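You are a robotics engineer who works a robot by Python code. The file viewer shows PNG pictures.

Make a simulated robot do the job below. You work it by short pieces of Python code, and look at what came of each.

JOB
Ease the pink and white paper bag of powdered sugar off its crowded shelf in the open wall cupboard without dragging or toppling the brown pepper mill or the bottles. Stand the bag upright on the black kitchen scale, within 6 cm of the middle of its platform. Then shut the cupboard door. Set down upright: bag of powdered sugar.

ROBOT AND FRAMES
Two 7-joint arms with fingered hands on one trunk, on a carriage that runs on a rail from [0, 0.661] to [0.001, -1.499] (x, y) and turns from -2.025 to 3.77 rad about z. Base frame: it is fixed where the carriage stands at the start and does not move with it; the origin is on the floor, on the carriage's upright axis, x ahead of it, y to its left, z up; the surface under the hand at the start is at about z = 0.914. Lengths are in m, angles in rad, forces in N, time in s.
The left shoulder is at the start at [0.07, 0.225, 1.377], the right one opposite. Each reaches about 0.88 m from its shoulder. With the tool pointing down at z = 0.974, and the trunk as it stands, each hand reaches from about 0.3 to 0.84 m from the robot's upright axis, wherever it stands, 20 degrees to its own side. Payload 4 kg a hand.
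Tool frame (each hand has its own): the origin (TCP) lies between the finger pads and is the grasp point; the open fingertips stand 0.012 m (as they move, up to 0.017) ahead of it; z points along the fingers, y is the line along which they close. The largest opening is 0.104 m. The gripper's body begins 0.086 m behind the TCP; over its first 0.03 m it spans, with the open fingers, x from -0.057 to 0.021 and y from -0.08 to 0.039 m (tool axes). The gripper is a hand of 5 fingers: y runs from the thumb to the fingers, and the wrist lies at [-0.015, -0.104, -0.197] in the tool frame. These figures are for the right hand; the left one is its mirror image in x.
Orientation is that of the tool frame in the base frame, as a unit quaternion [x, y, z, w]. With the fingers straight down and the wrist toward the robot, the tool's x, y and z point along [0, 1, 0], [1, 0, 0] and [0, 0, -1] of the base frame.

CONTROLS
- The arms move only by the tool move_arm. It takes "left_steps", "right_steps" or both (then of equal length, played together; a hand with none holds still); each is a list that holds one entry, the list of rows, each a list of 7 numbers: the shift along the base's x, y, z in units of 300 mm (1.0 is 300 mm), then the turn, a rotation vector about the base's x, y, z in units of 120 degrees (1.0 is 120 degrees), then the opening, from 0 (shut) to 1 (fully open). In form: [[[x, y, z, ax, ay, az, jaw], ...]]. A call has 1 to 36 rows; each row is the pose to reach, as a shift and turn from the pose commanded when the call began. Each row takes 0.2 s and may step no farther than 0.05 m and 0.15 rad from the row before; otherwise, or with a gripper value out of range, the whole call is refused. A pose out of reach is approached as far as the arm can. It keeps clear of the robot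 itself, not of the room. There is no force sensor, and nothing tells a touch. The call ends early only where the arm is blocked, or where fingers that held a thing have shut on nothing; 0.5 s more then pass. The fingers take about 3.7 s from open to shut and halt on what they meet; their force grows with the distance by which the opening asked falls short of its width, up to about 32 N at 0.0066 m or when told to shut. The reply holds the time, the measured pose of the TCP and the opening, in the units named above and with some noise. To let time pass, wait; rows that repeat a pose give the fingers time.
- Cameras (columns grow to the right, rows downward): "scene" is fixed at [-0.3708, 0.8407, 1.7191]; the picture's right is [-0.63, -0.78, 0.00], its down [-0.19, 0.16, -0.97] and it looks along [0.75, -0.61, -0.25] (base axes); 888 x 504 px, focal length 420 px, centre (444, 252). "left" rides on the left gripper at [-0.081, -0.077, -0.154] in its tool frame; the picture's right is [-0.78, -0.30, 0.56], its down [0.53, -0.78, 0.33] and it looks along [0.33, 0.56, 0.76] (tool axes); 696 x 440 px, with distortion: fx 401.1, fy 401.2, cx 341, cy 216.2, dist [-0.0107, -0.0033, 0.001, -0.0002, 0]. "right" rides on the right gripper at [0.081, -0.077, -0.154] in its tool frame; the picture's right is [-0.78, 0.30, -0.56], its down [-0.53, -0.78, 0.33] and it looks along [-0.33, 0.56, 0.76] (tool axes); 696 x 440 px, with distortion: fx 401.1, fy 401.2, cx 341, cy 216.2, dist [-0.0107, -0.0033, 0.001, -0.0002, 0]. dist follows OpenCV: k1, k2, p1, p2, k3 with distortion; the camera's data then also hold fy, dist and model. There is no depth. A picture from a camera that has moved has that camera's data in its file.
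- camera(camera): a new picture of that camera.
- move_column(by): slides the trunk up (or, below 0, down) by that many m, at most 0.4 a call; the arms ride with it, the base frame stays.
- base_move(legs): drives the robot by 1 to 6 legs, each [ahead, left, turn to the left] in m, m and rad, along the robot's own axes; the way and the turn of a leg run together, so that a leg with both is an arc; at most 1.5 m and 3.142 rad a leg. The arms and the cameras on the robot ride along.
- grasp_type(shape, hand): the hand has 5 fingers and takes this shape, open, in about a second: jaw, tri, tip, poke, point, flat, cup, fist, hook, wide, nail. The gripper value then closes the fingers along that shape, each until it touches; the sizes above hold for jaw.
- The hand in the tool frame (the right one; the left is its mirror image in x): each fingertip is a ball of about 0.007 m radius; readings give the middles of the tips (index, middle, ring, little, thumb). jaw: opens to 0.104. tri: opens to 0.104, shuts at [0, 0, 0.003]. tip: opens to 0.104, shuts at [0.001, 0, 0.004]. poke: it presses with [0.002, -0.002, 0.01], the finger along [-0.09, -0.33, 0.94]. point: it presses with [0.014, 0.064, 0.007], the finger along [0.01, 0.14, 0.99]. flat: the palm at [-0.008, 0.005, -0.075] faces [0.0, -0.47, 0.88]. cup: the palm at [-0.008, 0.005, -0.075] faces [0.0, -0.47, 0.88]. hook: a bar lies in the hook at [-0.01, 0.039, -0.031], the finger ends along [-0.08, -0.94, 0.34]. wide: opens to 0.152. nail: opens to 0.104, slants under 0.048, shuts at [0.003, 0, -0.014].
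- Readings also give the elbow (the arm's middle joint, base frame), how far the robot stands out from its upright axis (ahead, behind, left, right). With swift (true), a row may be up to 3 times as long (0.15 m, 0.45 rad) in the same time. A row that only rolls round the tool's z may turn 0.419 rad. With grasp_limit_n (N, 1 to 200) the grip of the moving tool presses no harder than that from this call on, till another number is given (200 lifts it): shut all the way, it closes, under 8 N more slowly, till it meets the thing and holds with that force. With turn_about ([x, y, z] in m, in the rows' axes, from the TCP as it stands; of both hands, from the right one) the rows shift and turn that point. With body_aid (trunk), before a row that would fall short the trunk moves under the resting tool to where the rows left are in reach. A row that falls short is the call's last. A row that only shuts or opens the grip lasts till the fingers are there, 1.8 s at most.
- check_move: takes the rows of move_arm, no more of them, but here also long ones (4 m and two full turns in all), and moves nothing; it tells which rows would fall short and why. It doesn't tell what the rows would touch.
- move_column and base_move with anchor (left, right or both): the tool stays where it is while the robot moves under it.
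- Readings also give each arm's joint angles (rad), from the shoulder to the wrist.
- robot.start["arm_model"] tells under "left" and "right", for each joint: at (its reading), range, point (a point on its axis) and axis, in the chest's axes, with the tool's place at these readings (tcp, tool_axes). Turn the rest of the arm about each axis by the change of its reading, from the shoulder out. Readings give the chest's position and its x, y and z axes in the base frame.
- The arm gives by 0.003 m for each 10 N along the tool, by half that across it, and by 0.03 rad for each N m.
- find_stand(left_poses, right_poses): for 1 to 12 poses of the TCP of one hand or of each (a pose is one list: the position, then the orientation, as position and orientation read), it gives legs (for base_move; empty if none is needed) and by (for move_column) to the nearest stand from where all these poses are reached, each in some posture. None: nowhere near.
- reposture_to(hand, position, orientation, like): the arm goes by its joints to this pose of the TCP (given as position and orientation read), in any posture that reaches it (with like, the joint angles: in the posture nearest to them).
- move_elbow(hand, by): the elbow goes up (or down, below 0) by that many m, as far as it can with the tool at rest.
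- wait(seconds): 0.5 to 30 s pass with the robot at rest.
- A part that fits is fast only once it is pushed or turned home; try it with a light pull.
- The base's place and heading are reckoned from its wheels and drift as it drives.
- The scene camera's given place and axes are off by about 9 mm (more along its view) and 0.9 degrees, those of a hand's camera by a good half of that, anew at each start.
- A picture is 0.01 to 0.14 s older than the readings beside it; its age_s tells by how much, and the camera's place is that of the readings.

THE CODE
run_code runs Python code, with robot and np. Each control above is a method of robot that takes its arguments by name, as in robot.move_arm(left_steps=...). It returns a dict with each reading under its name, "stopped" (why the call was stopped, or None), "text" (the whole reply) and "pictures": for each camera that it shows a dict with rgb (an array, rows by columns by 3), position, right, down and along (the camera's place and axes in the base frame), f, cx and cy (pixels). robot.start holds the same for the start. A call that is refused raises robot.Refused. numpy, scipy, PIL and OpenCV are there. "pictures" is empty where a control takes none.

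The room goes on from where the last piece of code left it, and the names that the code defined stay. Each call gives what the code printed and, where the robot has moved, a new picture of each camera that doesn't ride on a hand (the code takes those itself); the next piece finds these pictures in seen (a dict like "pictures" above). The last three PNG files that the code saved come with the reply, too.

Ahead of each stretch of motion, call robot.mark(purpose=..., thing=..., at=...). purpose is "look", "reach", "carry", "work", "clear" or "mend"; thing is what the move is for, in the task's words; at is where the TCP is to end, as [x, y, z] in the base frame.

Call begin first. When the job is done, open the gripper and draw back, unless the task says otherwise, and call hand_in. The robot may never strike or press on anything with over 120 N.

Request:
begin()

```text
The code runs in /workdir/runs/start0.
clock: 0.0
left_position: [0.3631, 0.4143, 0.9813]
left_orientation: [0.707, 0.707, 0.0, 0.0]
left_width: 0.1038
left_shape: jaw
left_fingertips: [[-0.0062, 0.0579, 0.0026], [0.0113, 0.0593, 0.0046], [0.0277, 0.0599, -0.0002], [0.0423, 0.0569, -0.0188], [-0.0001, -0.0589, 0.0014]]
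left_joint angles: [-0.44, 0.412, 0.524, 2.178, 0.689, -1.258, -0.155]
left_elbow: [-0.0444, 0.3686, 1.0907]
right_position: [0.6225, -0.059, 1.1321]
right_orientation: [0.707, 0.707, 0.0, -0.001]
right_width: 0.1038
right_shape: jaw
right_fingertips: [[0.006, 0.0574, 0.0033], [-0.0108, 0.0585, 0.0041], [-0.0283, 0.0587, 0.0001], [-0.0425, 0.0566, -0.0188], [0.0007, -0.059, 0.0027]]
right_joint angles: [1.723, 0.433, -1.918, 1.66, -2.128, 1.108, -1.698]
right_elbow: [0.3831, -0.352, 1.4198]
trunk travel left (down, up): [-0.872, 0.068]
robot x, y, heading: [-0.0007, -0.0004, 0.0]
stands out: [0.698, 0.228, 0.881, 1.719]
chest position: [-0.0001, 0.0002, 1.3778]
chest axes: [[1.0, 0.0, 0.0], [0.0, 1.0, 0.0], [0.0, 0.0, 1.0]]
at 0 s; pictures: scene
```

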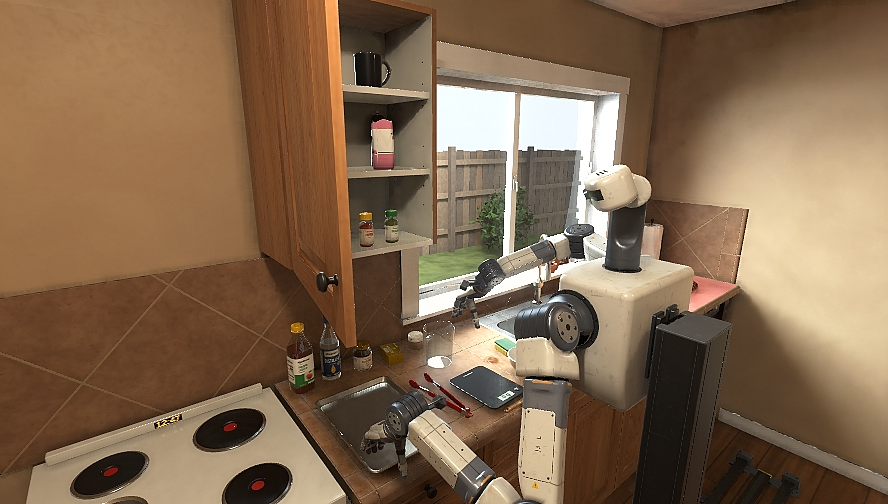

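```python
from PIL import Image
import json
print({k:v for k,v in robot.start.items() if k not in('pictures','text')})
def save(p,name,scale=1,box=None):
    im=Image.fromarray(np.asarray(p['rgb']).astype(np.uint8))
    if box: im=im.crop(box)
    if scale!=1: im=im.resize((int(im.width*scale),int(im.height*scale)),Image.LANCZOS)
    im.save(name)
S0=robot.camera(camera='scene')['pictures']['scene']
L0=robot.camera(camera='left')['pictures']['left']
R0=robot.camera(camera='right')['pictures']['right']
for p in (S0,L0,R0): print({k:v for k,v in p.items() if k!='rgb'})
save(S0,'s.png',3,(220,0,560,360));save(L0,'l.png',1.5);save(R0,'r.png',1.5)
```

```text
{'stopped': None, 'clock': 0.0, 'left_position': [0.3631, 0.4143, 0.9813], 'left_orientation': [0.707, 0.707, 0.0, 0.0], 'left_width': 0.1038, 'left_shape': 'jaw', 'left_fingertips': [[-0.0062, 0.0579, 0.0026], [0.0113, 0.0593, 0.0046], [0.0277, 0.0599, -0.0002], [0.0423, 0.0569, -0.0188], [-0.0001, -0.0589, 0.0014]], 'left_joint angles': [-0.44, 0.412, 0.524, 2.178, 0.689, -1.258, -0.155], 'left_elbow': [-0.0444, 0.3686, 1.0907], 'right_position': [0.6225, -0.059, 1.1321], 'right_orientation': [0.707, 0.707, 0.0, -0.001], 'right_width': 0.1038, 'right_shape': 'jaw', 'right_fingertips': [[0.006, 0.0574, 0.0033], [-0.0108, 0.0585, 0.0041], [-0.0283, 0.0587, 0.0001], [-0.0425, 0.0566, -0.0188], [0.0007, -0.059, 0.0027]], 'right_joint angles': [1.723, 0.433, -1.918, 1.66, -2.128, 1.108, -1.698], 'right_elbow': [0.3831, -0.352, 1.4198], 'trunk travel left (down, up)': [-0.872, 0.068], 'robot x, y, heading': [-0.0007, -0.0004, 0.0], 'stands out': [0.698, 0.228, 0.881, 1.719], 'chest position': [-0.0001, 0.0002, 1.3778], 'chest axes': [[1.0, 0.0, 0.0], [0.0, 1.0, 0.0], [0.0, 0.0, 1.0]], 'arm_model': {'left': {'at': [-0.44017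, 0.4119, 0.52447, 2.17887, 0.68853, -1.25786, -0.15621], 'range': [[-1.15192, 2.96706], [-0.40143, 2.56563], [-2.56563, 2.56563], [0.03491, 2.51327], [-2.86234, 2.86234], [-2.00713, 2.00713], [-3.00197, 3.00197]], 'point': [[0.07, 0.155, 0.0], [0.07, 0.225, 0.0], [0.0301, 0.2658, -0.0846], [-0.0454, 0.3703, -0.2856], [0.0539, 0.3973, -0.2686], [0.2576, 0.4294, -0.199], [0.2907, 0.4294, -0.243]], 'axis': [[0.0, -1.0, 0.0], [0.9047, 0.0, -0.4261], [0.3905, -0.4004, 0.829], [0.3053, -0.7932, -0.5269], [-0.9359, -0.1479, -0.3197], [0.1241, -0.9878, 0.0935], [-0.6018, 0.0, 0.7987]], 'slides': [False, False, False, False, False, False, False], 'tcp': [0.362, 0.4144, -0.3963], 'tool_axes': [[0.0001, 1.0, 0.0], [1.0, -0.0001, -0.0001], [-0.0001, 0.0, -1.0]]}, 'right': {'at': [1.72177, 0.43284, -1.91794, 1.65946, -2.12703, 1.10776, -1.69855], 'range': [[-1.15192, 2.96706], [-0.40143, 2.56563], [-2.56563, 2.56563], [0.03491, 2.51327], [-2.86234, 2.86234], [-2.00713, 2.00713], [-3.00197, 3.00197]], 'point': [[0.07, -0.155, 0.0], [0.07, -0.225, 0.0], [0.1615, -0.2678, 0.0139], [0.3839, -0.3506, 0.0409], [0.4394, -0.2665, 0.0136], [0.5178, -0.0734, -0.049], [0.5509, -0.0734, -0.093]], 'axis': [[0.0, -1.0, 0.0], [0.1505, 0.0, -0.9886], [0.8974, -0.4195, 0.1366], [-0.0004, 0.3089, 0.9511], [0.3599, 0.8874, -0.288], [-0.7921, 0.1275, -0.5969], [0.6018, 0.0, -0.7986]], 'slides': [False, False, False, False, False, False, False], 'tcp': [0.6222, -0.0584, -0.2463], 'tool_axes': [[0.0001, 1.0, 0.0], [1.0, -0.0001, 0.0], [0.0, 0.0, -1.0]]}}}
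{'position': array([-0.3708,  0.8407,  1.7191]), 'right': array([-0.6307, -0.7761,  0.    ]), 'down': array([-0.1943,  0.1579, -0.9681]), 'along': array([ 0.7513, -0.6106, -0.2504]), 'f': 419.6, 'cx': 444.0, 'cy': 252.0, 'age_s': 0.099}
{'position': array([0.2848, 0.3347, 1.135 ]), 'right': array([-0.296 , -0.7765, -0.5563]), 'down': array([-0.7765,  0.5347, -0.3332]), 'along': array([ 0.5562,  0.3333, -0.7613]), 'f': 401.1, 'cx': 341.0, 'cy': 216.2, 'fy': 401.2, 'dist': array([-0.0107, -0.0033,  0.001 , -0.0002,  0.    ]), 'model': 'radial', 'age_s': 0.074}
{'position': array([0.5456, 0.0227, 1.2849]), 'right': array([ 0.2957, -0.7761,  0.5571]), 'down': array([-0.7769, -0.5346, -0.3324]), 'along': array([ 0.5558, -0.3345, -0.761 ]), 'f': 401.1, 'cx': 341.0, 'cy': 216.2, 'fy': 401.2, 'dist': array([-0.0107, -0.0033,  0.001 , -0.0002,  0.    ]), 'model': 'radial', 'age_s': 0.084}
at 0 s; pictures: s.png, l.png, r.png
```

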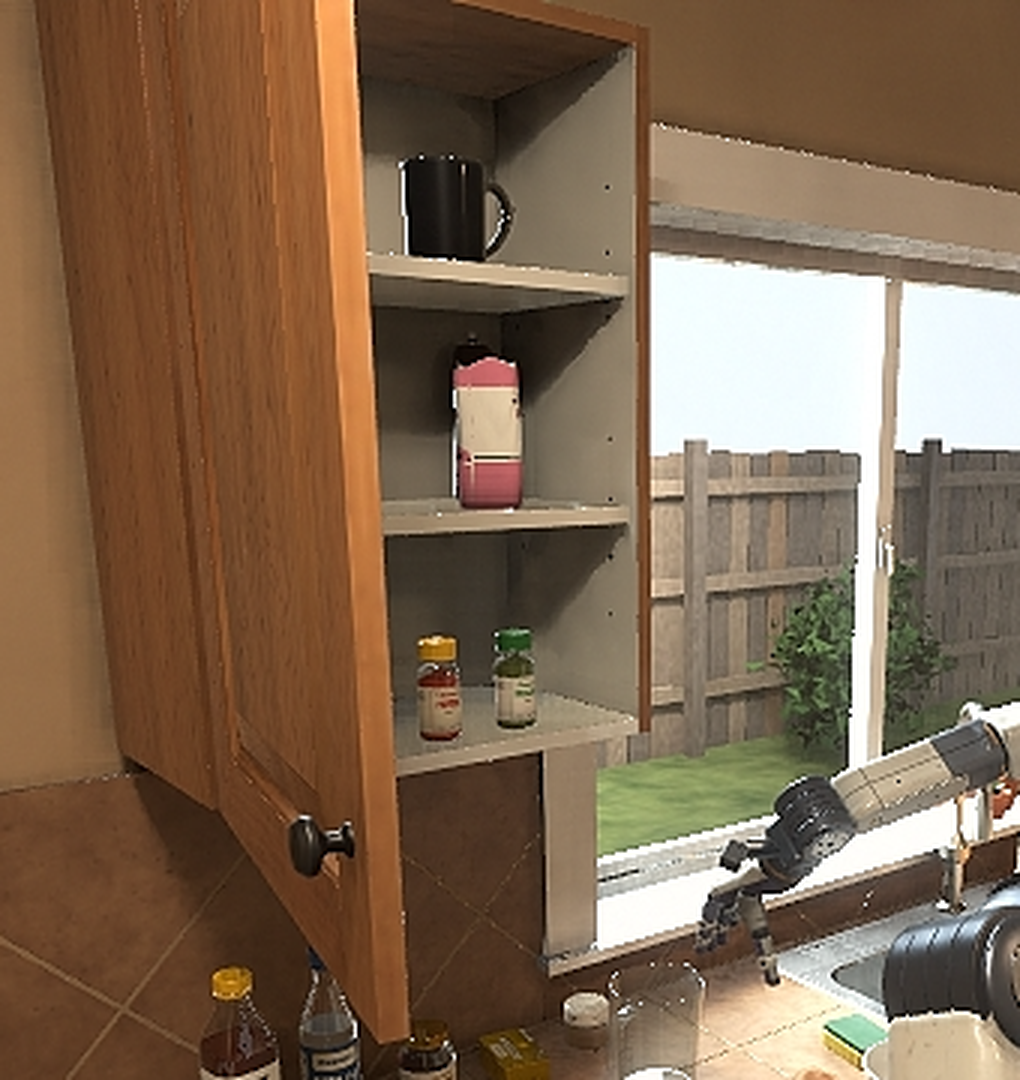

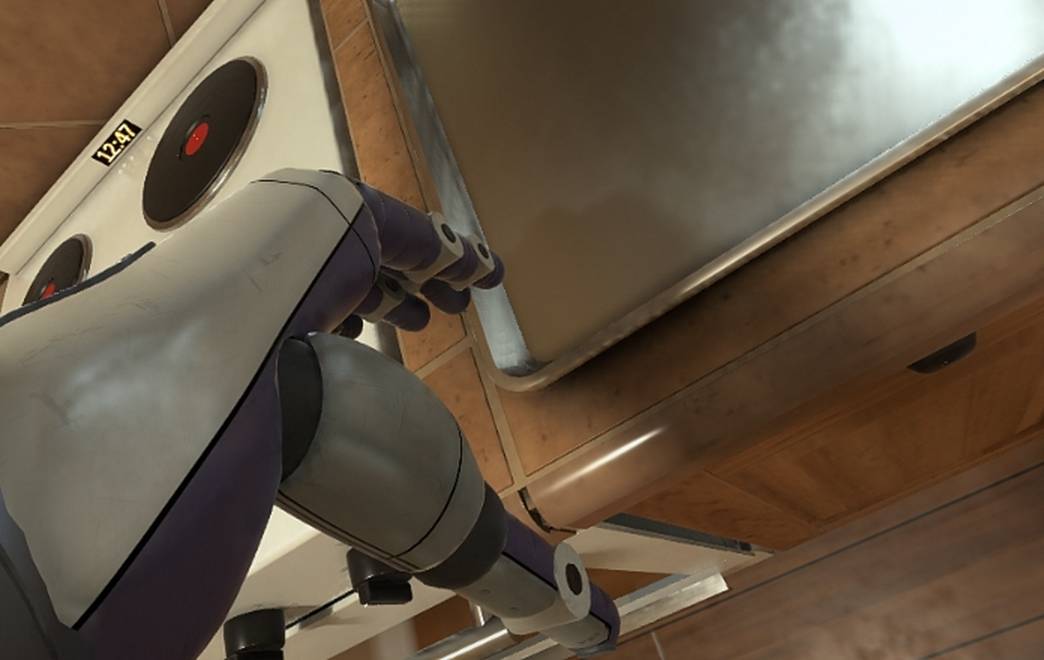

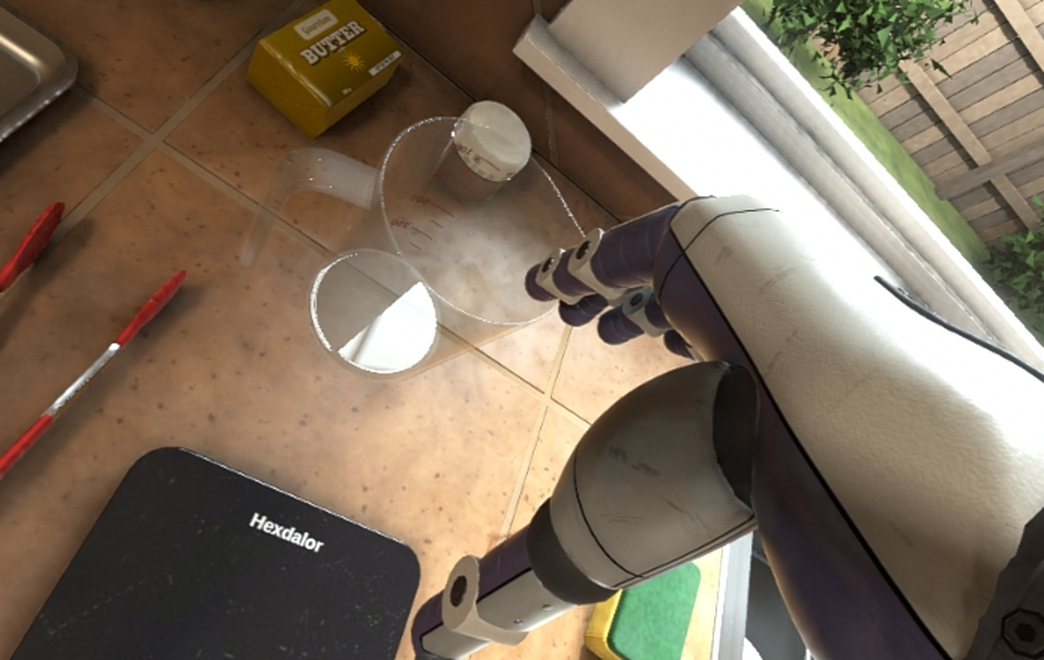

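```python
import cv2
from scipy.spatial.transform import Rotation as Rot
np.set_printoptions(precision=4,suppress=True)
def Km(p): return np.array([[p['f'],0,p['cx']],[0,p.get('fy',p['f']),p['cy']],[0,0,1.]])
def Rm(p): return np.array([p['right'],p['down'],p['along']]).T
def ray(p,u,v):
    xy=cv2.undistortPoints(np.array([[[u,v]]],float),Km(p),np.array(p.get('dist',np.zeros(5)),float))[0,0]
    d=Rm(p)@np.array([xy[0],xy[1],1]); return np.array(p['position']),d/np.linalg.norm(d)
def hit(p,u,v,ax,val):
    o,d=ray(p,u,v); return o+d*(val-o[ax])/d[ax]
def proj(p,X):
    X=np.atleast_2d(np.array(X,float)); c=(X-p['position'])@Rm(p)
    uv,_=cv2.projectPoints(c,np.zeros(3),np.zeros(3),Km(p),np.array(p.get('dist',np.zeros(5)),float)); return uv[:,0]
def tri(*obs):
    A=np.zeros((3,3));b=np.zeros(3);rs=[]
    for p,u,v in obs:
        o,d=ray(p,u,v);M=np.eye(3)-np.outer(d,d);A+=M;b+=M@o;rs.append((o,M))
    X=np.linalg.solve(A,b); return X,[round(float(np.linalg.norm(M@(X-o))),4) for o,M in rs]
from PIL import ImageDraw
def grid(p,name,box,scale,step=10,gamma=1):
    a=np.asarray(p['rgb']).astype(float)
    a=(255*(a/255)**gamma).astype(np.uint8)
    im=Image.fromarray(a).crop(box); im=im.resize((im.width*scale,im.height*scale),Image.BICUBIC)
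    d=ImageDraw.Draw(im)
    for u in range((box[0]//step+1)*step,box[2],step):
        x=(u+.5-box[0])*scale; d.line([x,0,x,8],fill=(0,255,255)); d.text((x-8,9),str(u),fill=(0,255,255))
        for v in range((box[1]//step+1)*step,box[3],step):
            y=(v+.5-box[1])*scale; d.ellipse([x-1,y-1,x+1,y+1],fill=(0,255,255))
    for v in range((box[1]//step+1)*step,box[3],step):
        y=(v+.5-box[1])*scale; d.line([0,y,8,y],fill=(0,255,255)); d.text((10,y-5),str(v),fill=(0,255,255))
    im.save(name)
grid(S0,'a.png',(390,300,560,430),6)
grid(S0,'b.png',(335,80,445,200),8)
grid(S0,'c.png',(250,200,450,400),5)
```

```text
at 0 s; pictures: a.png, b.png, c.png
```

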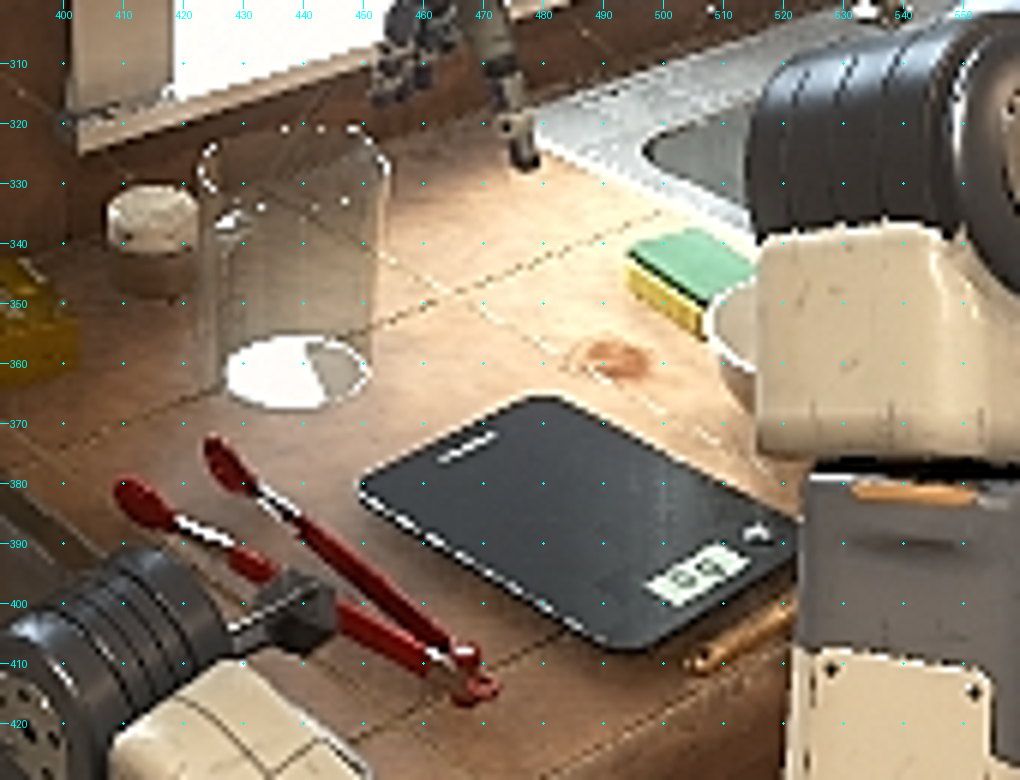

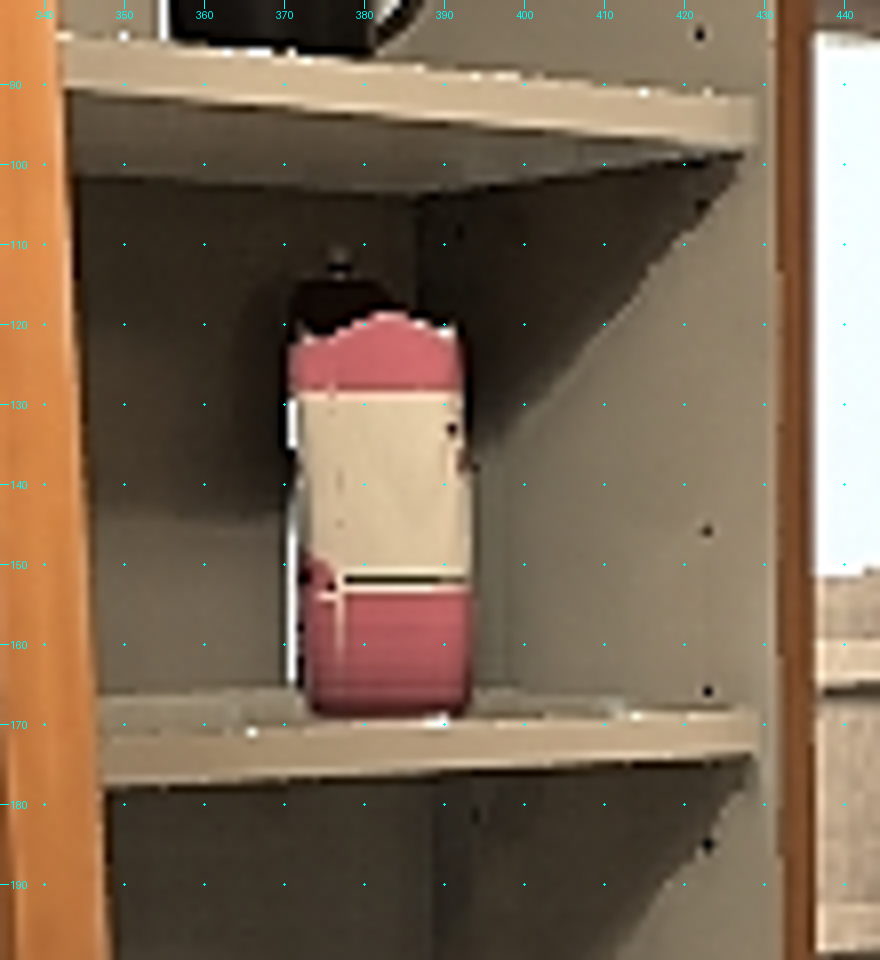

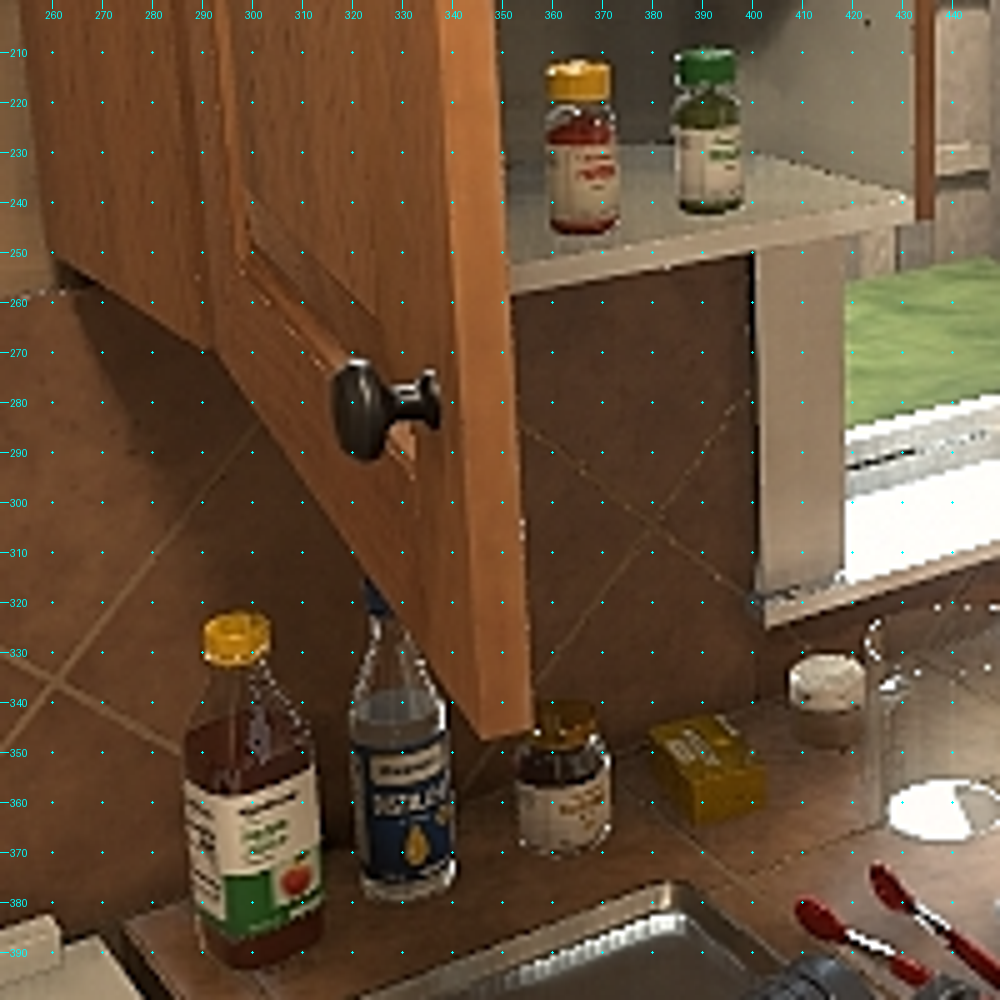

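```python
print('wall',hit(S0,275,383.5,2,.914),hit(S0,345,358,2,.914),hit(S0,404,341,2,.914))
print('tile x', tri((S0,464,349),(R0,547/1.5,396/1.5)), tri((S0,395,376),(R0,156/1.5,140/1.5)))
print(hit(S0,464,349,2,.914),hit(R0,547/1.5,396/1.5,2,.914))
print('logo',tri((S0,467.5,374),(R0,287/1.5,533/1.5)))
print('sill',tri((S0,402.5,325),(R0,515/1.5,51/1.5)))
print('thumb',proj(S0,[0.6225-.059,-.059,1.1321-.0027]))
for uv in [(447,380),(480,363),(529,388),(494,410)]: print('scale',hit(S0,*uv,2,.932))
for uv in [(157,437),(429,551),(15,658),(413,640)]: print('scaleR',hit(R0,uv[0]/1.5,uv[1]/1.5,2,.932))
for wx in (.89,.91,.93):
    b=hit(S0,261,251,0,wx);print('backleft bottom',b)
    z=b[2]
    print(' frontleft',hit(S0,290,270,2,z),'frontright',hit(S0,436,243.5,2,z),'doorend',hit(S0,346,347.5,2,z),hit(S0,356,345.5,2,z))
```

```text
wall [1.0022 0.4794 0.914 ] [1.0135 0.2102 0.914 ] [ 0.9898 -0.0481  0.914 ]
tile x (array([ 0.7748, -0.1917,  0.9168]), [0.002, 0.002]) (array([0.7776, 0.1319, 0.9157]), [0.0007, 0.0007])
[ 0.7775 -0.1968  0.914 ] [ 0.7778 -0.1918  0.914 ]
logo (array([ 0.6007, -0.0526,  0.9365]), [0.0019, 0.0019])
sill (array([ 0.9583, -0.021 ,  1.0078]), [0.0023, 0.0023])
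thumb [[476.6915 326.172 ]]
scale [0.6208 0.0215 0.932 ]
scale [ 0.6328 -0.1467  0.932 ]
scale [ 0.4113 -0.1591  0.932 ]
scale [0.401  0.0169 0.932 ]
scaleR [0.6176 0.0301 0.932 ]
scaleR [ 0.6271 -0.1347  0.932 ]
scaleR [0.5139 0.0263 0.932 ]
scaleR [ 0.5796 -0.145   0.932 ]
backleft bottom [0.89   0.5061 1.4145]
 frontleft [0.646  0.5078 1.4145] frontright [0.6419 0.0501 1.4145] doorend [0.1821 0.5861 1.4145] [0.1783 0.571  1.4145]
backleft bottom [0.91   0.5008 1.4096]
 frontleft [0.6621 0.5026 1.4096] frontright [0.658  0.0375 1.4096] doorend [0.1909 0.5821 1.4096] [0.1871 0.5667 1.4096]
backleft bottom [0.93   0.4955 1.4048]
 frontleft [0.6783 0.4973 1.4048] frontright [0.6741 0.025  1.4048] doorend [0.1996 0.578  1.4048] [0.1958 0.5625 1.4048]
at 0 s; pictures: none, as the robot has not moved
```

```python
for wx in (1.0,1.02,1.04):
    b=hit(S0,261,251,0,wx);print('backleft bottom',b)
    z=b[2]
    fl=hit(S0,290,270,2,z);fr=hit(S0,436,243.5,2,z)
    print(' frontleft',fl,'frontright',fr,'doorend',hit(S0,346,347.5,2,z),hit(S0,356,345.5,2,z))
    fx=fr[0]+.02
    print(' shelf top',hit(S0,428,168.5,0,fx),hit(S0,348,171.5,0,fx),'upper shelf bottom',hit(S0,428,97.5,0,fx),hit(S0,343,90.5,0,fx))
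    print(' back corner',hit(S0,386.5,104.5,0,wx-.01))
    for bx in (.78,.82,.86): print('  bag',hit(S0,383,169,0,bx),hit(S0,383,118.5,0,bx))
print(robot.start['text'])
grid(S0,'b.png',(360,100,410,180),13,gamma=.5)
```

```text
backleft bottom [1.     0.4769 1.3879]
 frontleft [0.7347 0.4788 1.3879] frontright [ 0.7303 -0.0189  1.3879] doorend [0.2303 0.5639 1.3879] [0.2263 0.5475 1.3879]
 shelf top [ 0.7503 -0.0027  1.6396] [0.7503 0.2839 1.6414] upper shelf bottom [ 0.7503 -0.0054  1.8595] [0.7503 0.2852 1.8592]
 back corner [ 0.99   -0.      1.8541]
  bag [0.78   0.15   1.6422] [0.78   0.1437 1.7924]
  bag [0.82   0.126  1.6395] [0.82   0.1195 1.7949]
  bag [0.86   0.102  1.6368] [0.86   0.0952 1.7975]
backleft bottom [1.02   0.4716 1.3831]
 frontleft [0.7509 0.4735 1.3831] frontright [ 0.7463 -0.0315  1.3831] doorend [0.2391 0.5599 1.3831] [0.235  0.5432 1.3831]
 shelf top [ 0.7663 -0.0148  1.6384] [0.7663 0.2759 1.6403] upper shelf bottom [ 0.7663 -0.0175  1.8615] [0.7663 0.2772 1.8612]
 back corner [ 1.01   -0.0124  1.8561]
  bag [0.78   0.15   1.6422] [0.78   0.1437 1.7924]
  bag [0.82   0.126  1.6395] [0.82   0.1195 1.7949]
  bag [0.86   0.102  1.6368] [0.86   0.0952 1.7975]
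backleft bottom [1.04   0.4663 1.3782]
 frontleft [0.767  0.4682 1.3782] frontright [ 0.7624 -0.044   1.3782] doorend [0.2479 0.5558 1.3782] [0.2437 0.5389 1.3782]
 shelf top [ 0.7824 -0.0269  1.6373] [0.7824 0.2679 1.6392] upper shelf bottom [ 0.7824 -0.0296  1.8635] [0.7824 0.2693 1.8632]
 back corner [ 1.03   -0.0247  1.8581]
  bag [0.78   0.15   1.6422] [0.78   0.1437 1.7924]
  bag [0.82   0.126  1.6395] [0.82   0.1195 1.7949]
  bag [0.86   0.102  1.6368] [0.86   0.0952 1.7975]
clock: 0.0
left_position: [0.3631, 0.4143, 0.9813]
left_orientation: [0.707, 0.707, 0.0, 0.0]
left_width: 0.1038
left_shape: jaw
left_fingertips: [[-0.0062, 0.0579, 0.0026], [0.0113, 0.0593, 0.0046], [0.0277, 0.0599, -0.0002], [0.0423, 0.0569, -0.0188], [-0.0001, -0.0589, 0.0014]]
left_joint angles: [-0.44, 0.412, 0.524, 2.178, 0.689, -1.258, -0.155]
left_elbow: [-0.0444, 0.3686, 1.0907]
right_position: [0.6225, -0.059, 1.1321]
right_orientation: [0.707, 0.707, 0.0, -0.001]
right_width: 0.1038
right_shape: jaw
right_fingertips: [[0.006, 0.0574, 0.0033], [-0.0108, 0.0585, 0.0041], [-0.0283, 0.0587, 0.0001], [-0.0425, 0.0566, -0.0188], [0.0007, -0.059, 0.0027]]
right_joint angles: [1.723, 0.433, -1.918, 1.66, -2.128, 1.108, -1.698]
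right_elbow: [0.3831, -0.352, 1.4198]
trunk travel left (down, up): [-0.872, 0.068]
robot x, y, heading: [-0.0007, -0.0004, 0.0]
stands out: [0.698, 0.228, 0.881, 1.719]
chest position: [-0.0001, 0.0002, 1.3778]
chest axes: [[1.0, 0.0, 0.0], [0.0, 1.0, 0.0], [0.0, 0.0, 1.0]]
at 0 s; pictures: b.png
```

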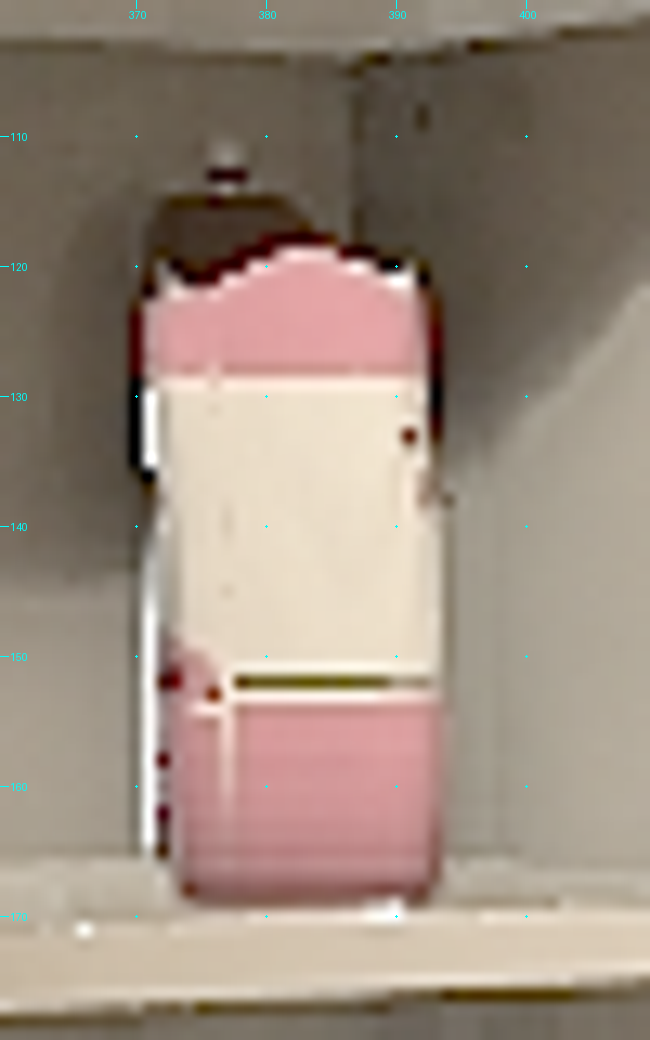

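```python
AM=robot.start['arm_model']
def fk(h,q,chest=np.array([0,0,1.3778]),CA=np.eye(3)):
    m=AM[h];R=np.eye(3);t=np.zeros(3);pts=[];axs=[]
    for i in range(7):
        p=np.array(m['point'][i]);a=np.array(m['axis'][i]);a=a/np.linalg.norm(a)
        pts.append(R@p+t);axs.append(R@a)
        Ri=Rot.from_rotvec(a*(q[i]-m['at'][i])).as_matrix()
        t=t+R@(p-Ri@p);R=R@Ri
    tcp=R@np.array(m['tcp'])+t;T=R@np.array(m['tool_axes']).T
    return CA@tcp+chest,CA@T,np.array(pts)@CA.T+chest,np.array(axs)@CA.T
def ik(h,q,P,T,chest=np.array([0,0,1.3778]),CA=np.eye(3),n=60):
    q=np.array(q,float);rg=np.array(AM[h]['range'])
    for k in range(n):
        p,R,pts,axs=fk(h,q,chest,CA)
        e=np.r_[P-p,0.3*Rot.from_matrix(T@R.T).as_rotvec()]
        if np.linalg.norm(e)<1e-4:break
        J=np.vstack([np.cross(axs,p-pts).T,0.3*axs.T])
        dq=J.T@np.linalg.solve(J@J.T+1e-4*np.eye(6),e)
        dq*=min(1,.3/np.abs(dq).max())
        q=np.clip(q+dq,rg[:,0]+.03,rg[:,1]-.03)
    return q,np.linalg.norm(e)
def Tside(head,pitch=0,h='left',roll=0):
    a=np.radians(head);b=np.radians(pitch)
    z=np.array([np.cos(a)*np.cos(b),np.sin(a)*np.cos(b),-np.sin(b)])
    y=np.array([-np.sin(a),np.cos(a),0])*(1 if h=='left' else -1)
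    return np.array([np.cross(y,z),y,z]).T@Rot.from_rotvec([0,0,np.radians(roll)]).as_matrix()
from scipy.spatial.transform import Slerp, RotationSpline
from scipy.interpolate import PchipInterpolator, CubicSpline
cmd={'left':(np.array(robot.start['left_position']),Rot.from_quat(robot.start['left_orientation']).as_matrix()),
     'right':(np.array(robot.start['right_position']),Rot.from_quat(robot.start['right_orientation']).as_matrix())}
def path(start,wps,ds=.04,da=.12,ease=True):
    Ps=np.array([start[0]]+[w[0] for w in wps],float);Rs=Rot.from_matrix([start[1]]+[w[1] for w in wps])
    seg=[max(np.linalg.norm(Ps[i+1]-Ps[i])/ds,(Rs[i+1]*Rs[i].inv()).magnitude()/da,1e-3) for i in range(len(wps))]
    s=np.r_[0,np.cumsum(seg)]
    fp=PchipInterpolator(s,Ps);fr=Slerp(s,Rs)
    ss=np.linspace(0,s[-1],400);pp=fp(ss);rr=fr(ss)
    c=np.r_[0,np.cumsum(np.maximum(np.linalg.norm(np.diff(pp,axis=0),axis=1)/ds,(rr[1:]*rr[:-1].inv()).magnitude()/da))]
    n=int(np.ceil(c[-1]))+(1 if ease else 0)
    w=np.ones(n)
    if ease and n>2: w[0]=w[-1]=.5
    u=np.cumsum(w)/w.sum()*c[-1]
    sv=np.clip(np.interp(u,c,ss),0,s[-1])
    return [(fp(x),fr(x).as_matrix()) for x in sv]
def rows(start,poses,jaw):
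    js=np.broadcast_to(jaw,(len(poses),))
    return [[*map(float,(p-start[0])/.3),*map(float,Rot.from_matrix(R@start[1].T).as_rotvec()/np.radians(120)),float(j)] for (p,R),j in zip(poses,js)]
def sim(h,q,poses,chest=np.array([0,0,1.3778]),CA=np.eye(3),every=2):
    for i,(p,R) in enumerate(poses):
        q,e=ik(h,q,p,R,chest,CA);_,_,pts,_=fk(h,q,chest,CA)
        if i%every==0 or i==len(poses)-1: print(i,p.round(3),'q',q.round(2),'e %.3f'%e,'elb',pts[3].round(2),'wr',pts[5].round(2))
    return q
q0=np.array(robot.start['left_joint angles'])
wps=[(np.array([.47,.30,1.35]),Slerp([0,1],Rot.from_matrix([cmd['left'][1],Tside(-25)]))(.6).as_matrix()),(np.array([.56,.22,1.70]),Tside(-25))]
ps=path(cmd['left'],wps);q1=sim('left',q0,ps)
ps2=path(ps[-1],[(np.array([.80,.135,1.72]),Tside(-20))]);q2=sim('left',q1,ps2)
print(robot.check_move(left_steps=[rows(cmd['left'],ps+ps2,1)])['text'])
```

```text
0 [0.368 0.408 0.999] q [-0.42  0.41  0.54  2.21  0.71 -1.29 -0.11] e 0.000 elb [-0.04  0.37  1.09] wr [0.26 0.43 1.19]
2 [0.39  0.384 1.069] q [-0.32  0.4   0.62  2.31  0.8  -1.4   0.08] e 0.000 elb [-0.01  0.37  1.08] wr [0.26 0.42 1.25]
4 [0.411 0.361 1.139] q [-0.17  0.4   0.65  2.4   0.85 -1.51  0.31] e 0.000 elb [0.03 0.37 1.07] wr [0.26 0.41 1.29]
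6 [0.431 0.339 1.21 ] q [ 0.    0.41  0.64  2.47  0.85 -1.61  0.58] e 0.000 elb [0.09 0.37 1.07] wr [0.26 0.4  1.34]
8 [0.451 0.319 1.282] q [ 0.21  0.43  0.58  2.48  0.8  -1.69  0.85] e 0.014 elb [0.15 0.38 1.08] wr [0.27 0.38 1.38]
10 [0.471 0.299 1.354] q [ 0.45  0.44  0.45  2.48  0.69 -1.78  1.12] e 0.021 elb [0.22 0.38 1.11] wr [0.28 0.36 1.43]
12 [0.49  0.281 1.426] q [ 0.73  0.46  0.26  2.48  0.57 -1.88  1.33] e 0.002 elb [0.29 0.38 1.16] wr [0.28 0.32 1.48]
14 [0.51  0.263 1.499] q [ 0.99  0.43  0.09  2.4   0.42 -1.94  1.5 ] e 0.000 elb [0.34 0.37 1.22] wr [0.29 0.29 1.53]
16 [0.528 0.246 1.572] q [ 1.21  0.37 -0.06  2.26  0.27 -1.96  1.62] e 0.000 elb [0.37 0.35 1.28] wr [0.31 0.26 1.59]
18 [0.547 0.231 1.645] q [ 1.4   0.29 -0.17  2.09  0.12 -1.94  1.73] e 0.000 elb [0.4  0.32 1.34] wr [0.32 0.23 1.64]
20 [0.56 0.22 1.7 ] q [ 1.53  0.23 -0.23  1.94  0.01 -1.89  1.81] e 0.000 elb [0.4  0.3  1.38] wr [0.34 0.21 1.69]
0 [0.577 0.214 1.701] q [ 1.53  0.22 -0.25  1.89 -0.01 -1.85  1.83] e 0.000 elb [0.4  0.29 1.38] wr [0.35 0.2  1.69]
2 [0.646 0.19  1.707] q [ 1.55  0.16 -0.32  1.66 -0.08 -1.66  1.89] e 0.000 elb [0.41 0.27 1.39] wr [0.42 0.17 1.69]
4 [0.714 0.165 1.713] q [ 1.6   0.09 -0.38  1.37 -0.15 -1.47  1.97] e 0.000 elb [0.41 0.25 1.41] wr [0.49 0.14 1.7 ]
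6 [0.783 0.141 1.719] q [ 1.71 -0.   -0.42  0.99 -0.22 -1.24  2.07] e 0.000 elb [0.4  0.22 1.44] wr [0.56 0.11 1.7 ]
7 [0.8   0.135 1.72 ] q [ 1.76 -0.03 -0.43  0.86 -0.24 -1.18  2.1 ] e 0.000 elb [0.4  0.21 1.46] wr [0.58 0.1  1.71]
left hand would fall short: row 10, 11, 12 (row 10: joint 4 at its end (1 is at the shoulder); short by 0.038 m and 0.105 rad; another posture of the arm reaches the last pose; with body_aid the robot looks for a place from which the rows are in reach)
left fingertips at the last pose, as now bent (base frame): [[0.822, 0.189, 1.726], [0.823, 0.189, 1.709], [0.819, 0.192, 1.692], [0.801, 0.195, 1.677], [0.781, 0.079, 1.72]]
at 0 s; pictures: scene
```

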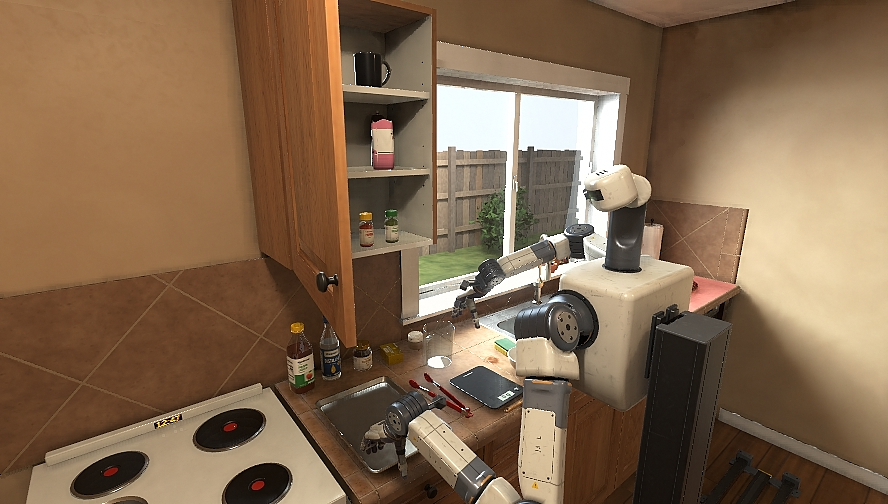

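```python
def mid(A,B,t): return Slerp([0,1],Rot.from_matrix([A,B]))(t).as_matrix()
wps=[(np.array([.42,.36,1.10]),mid(cmd['left'][1],Tside(-25),.15)),(np.array([.55,.27,1.35]),mid(cmd['left'][1],Tside(-25),.58)),(np.array([.59,.215,1.69]),Tside(-25))]
ps=path(cmd['left'],wps);q1=sim('left',q0,ps)
print(len(ps),robot.check_move(left_steps=[rows(cmd['left'],ps,1)])['text'])
print('head front',hit(S0,583,186,1,0.06),hit(S0,583,186,1,0.0))
```

```text
0 [0.371 0.406 0.998] q [-0.41  0.41  0.53  2.21  0.7  -1.29 -0.11] e 0.000 elb [-0.04  0.37  1.09] wr [0.26 0.43 1.19]
2 [0.402 0.376 1.063] q [-0.26  0.42  0.53  2.3   0.72 -1.44  0.09] e 0.000 elb [0.01 0.37 1.08] wr [0.28 0.41 1.25]
4 [0.435 0.348 1.129] q [-0.08  0.43  0.5   2.35  0.73 -1.56  0.3 ] e 0.000 elb [0.06 0.38 1.07] wr [0.29 0.39 1.3 ]
6 [0.474 0.322 1.192] q [ 0.13  0.41  0.44  2.36  0.69 -1.63  0.52] e 0.000 elb [0.13 0.37 1.07] wr [0.31 0.38 1.34]
8 [0.513 0.298 1.256] q [ 0.34  0.37  0.35  2.35  0.6  -1.67  0.72] e 0.000 elb [0.19 0.35 1.09] wr [0.33 0.35 1.38]
10 [0.544 0.276 1.325] q [ 0.53  0.3   0.26  2.33  0.48 -1.7   0.91] e 0.000 elb [0.25 0.33 1.11] wr [0.35 0.33 1.42]
12 [0.56  0.259 1.4  ] q [ 0.73  0.24  0.18  2.31  0.34 -1.76  1.09] e 0.000 elb [0.31 0.31 1.15] wr [0.35 0.3  1.46]
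14 [0.573 0.243 1.476] q [ 0.94  0.18  0.09  2.25  0.19 -1.8   1.24] e 0.000 elb [0.35 0.29 1.2 ] wr [0.36 0.28 1.52]
16 [0.583 0.231 1.553] q [ 1.13  0.12  0.01  2.15  0.04 -1.82  1.38] e 0.000 elb [0.38 0.27 1.25] wr [0.36 0.25 1.57]
18 [0.589 0.22  1.631] q [ 1.32  0.06 -0.05  2.01 -0.11 -1.8   1.51] e 0.000 elb [0.4  0.24 1.31] wr [0.36 0.22 1.63]
20 [0.59  0.215 1.69 ] q [ 1.45  0.01 -0.08  1.88 -0.21 -1.78  1.61] e 0.000 elb [0.41 0.23 1.36] wr [0.37 0.2  1.68]
21 every row is in reach
left fingertips at the last pose, as now bent (base frame): [[0.616, 0.266, 1.696], [0.617, 0.267, 1.679], [0.614, 0.27, 1.662], [0.596, 0.275, 1.647], [0.566, 0.161, 1.69]]
head front [0.1303 0.06   1.6333] [0.1689 0.     1.6267]
at 0 s; pictures: scene
```

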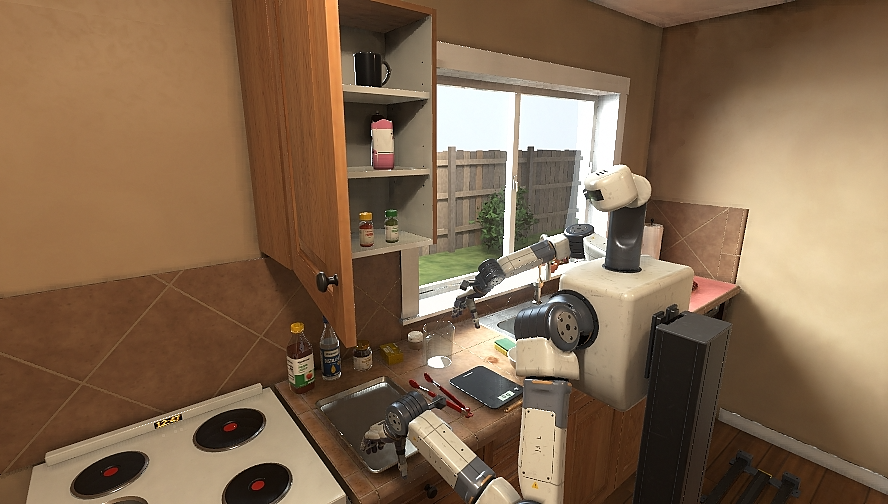

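```python
last=None
def brief(r):
    print('stopped:',r['stopped'])
    for k in ('clock','left_position','left_orientation','left_width','left_joint angles','left_elbow','right_position','right_joint angles','right_elbow','chest position','robot x, y, heading'): print(' ',k,r.get(k))
def go(h,poses,jaw,**kw):
    global last
    r=robot.move_arm(**{h+'_steps':[rows(cmd[h],poses,jaw)]},**kw);last=r
    if r['stopped']: 
        print(r['text']);cmd[h]=(np.array(r[h+'_position']),Rot.from_quat(r[h+'_orientation']).as_matrix())
    else: cmd[h]=poses[-1]
    brief(r);return r
def cam(c): return robot.camera(camera=c)['pictures'][c]
robot.mark(purpose='reach',thing='bag of powdered sugar',at=[.59,.215,1.69])
r=go('left',ps,1)
print(r['text'])
L1=cam('left');save(L1,'l.png',2)
```

```text
stopped: None
  clock 4.7
  left_position [0.5887, 0.2162, 1.6903]
  left_orientation [0.153, 0.691, -0.151, 0.69]
  left_width 0.1038
  left_joint angles [1.501, 0.223, -0.251, 1.874, -0.007, -1.806, 1.831]
  left_elbow [0.4026, 0.2951, 1.3684]
  right_position [0.6225, -0.059, 1.1324]
  right_joint angles [1.728, 0.435, -1.915, 1.662, -2.121, 1.112, -1.703]
  right_elbow [0.3864, -0.3515, 1.4182]
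  chest position [-0.0001, -0.0, 1.3748]
  robot x, y, heading [-0.0007, -0.0004, 0.0]
clock: 4.7
left_position: [0.5887, 0.2162, 1.6903]
left_orientation: [0.153, 0.691, -0.151, 0.69]
left_width: 0.1038
left_shape: jaw
left_fingertips: [[-0.0062, 0.0579, 0.0026], [0.0113, 0.0593, 0.0046], [0.0277, 0.0599, -0.0002], [0.0423, 0.0569, -0.0188], [-0.0001, -0.0589, 0.0014]]
left_joint angles: [1.501, 0.223, -0.251, 1.874, -0.007, -1.806, 1.831]
left_elbow: [0.4026, 0.2951, 1.3684]
right_position: [0.6225, -0.059, 1.1324]
right_orientation: [0.707, 0.707, 0.0, -0.001]
right_width: 0.1038
right_shape: jaw
right_fingertips: [[0.006, 0.0574, 0.0033], [-0.0108, 0.0585, 0.0041], [-0.0283, 0.0587, 0.0001], [-0.0425, 0.0566, -0.0188], [0.0007, -0.059, 0.0027]]
right_joint angles: [1.728, 0.435, -1.915, 1.662, -2.121, 1.112, -1.703]
right_elbow: [0.3864, -0.3515, 1.4182]
left joints allow a turn about the tool's z of: [6.283, -0.349]
trunk travel left (down, up): [-0.872, 0.068]
robot x, y, heading: [-0.0007, -0.0004, 0.0]
stands out: [0.698, 0.228, 0.881, 1.719]
chest position: [-0.0001, -0.0, 1.3748]
chest axes: [[1.0, 0.0, 0.0001], [0.0, 1.0, -0.0001], [-0.0001, 0.0001, 1.0]]
at 5 s; pictures: scene, l.png
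```

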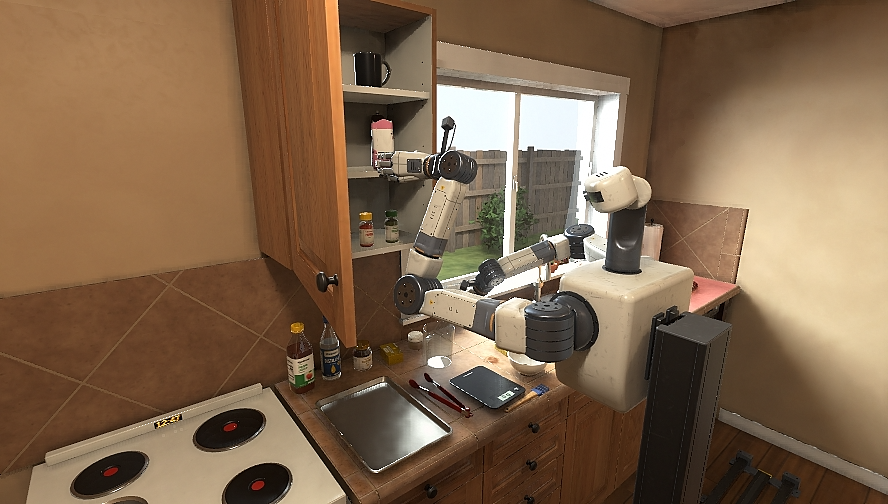

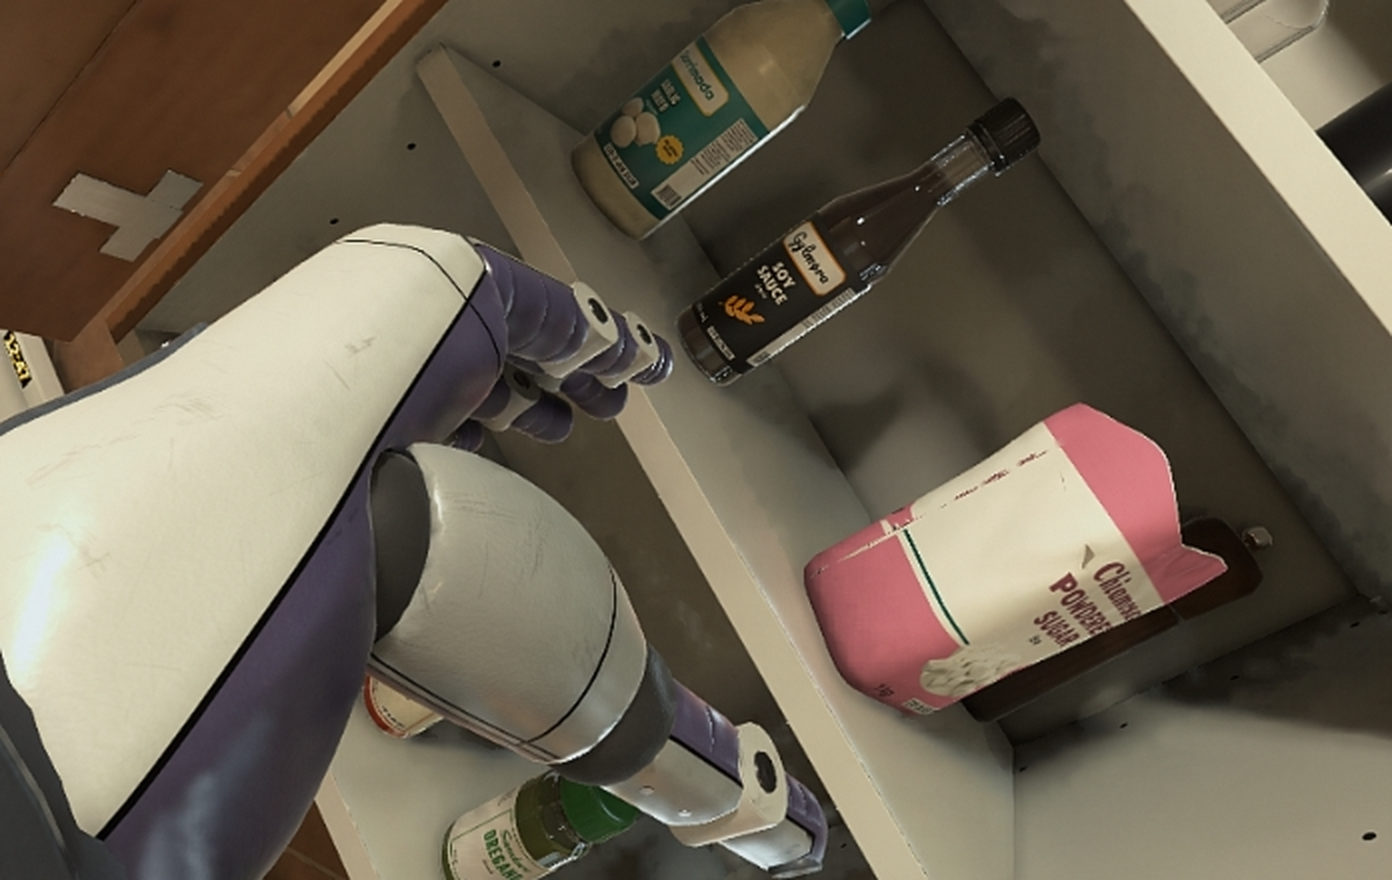

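```python
S1=seen['scene']
def virt(p,head,pitch=0,f=900,W=1100,H=800,gamma=.8):
    a=np.radians(head);b=np.radians(pitch)
    al=np.array([np.cos(a)*np.cos(b),np.sin(a)*np.cos(b),-np.sin(b)]);ri=np.array([np.sin(a),-np.cos(a),0]);do=np.cross(al,ri)
    v=dict(position=np.array(p['position']),right=ri,down=do,along=al,f=f,cx=W/2,cy=H/2)
    m1,m2=cv2.initUndistortRectifyMap(Km(p),np.array(p.get('dist',np.zeros(5)),float),Rm(v).T@Rm(p),Km(v),(W,H),cv2.CV_32FC1)
    im=cv2.remap(np.asarray(p['rgb']).astype(np.uint8),m1,m2,cv2.INTER_CUBIC)
    v['rgb']=(255*(im/255.)**gamma).astype(np.uint8);return v
V1=virt(L1,0,8,f=1000,W=1400,H=800);grid(V1,'v.png',(0,0,1400,800),1,50)
V1b=virt(L1,-12,7,f=1900,W=900,H=950,gamma=.65);grid(V1b,'vb.png',(0,0,900,950),1,50)
print(L1['position'])
```

```text
[0.417  0.2107 1.7716]
at 5 s; pictures: v.png, vb.png
```

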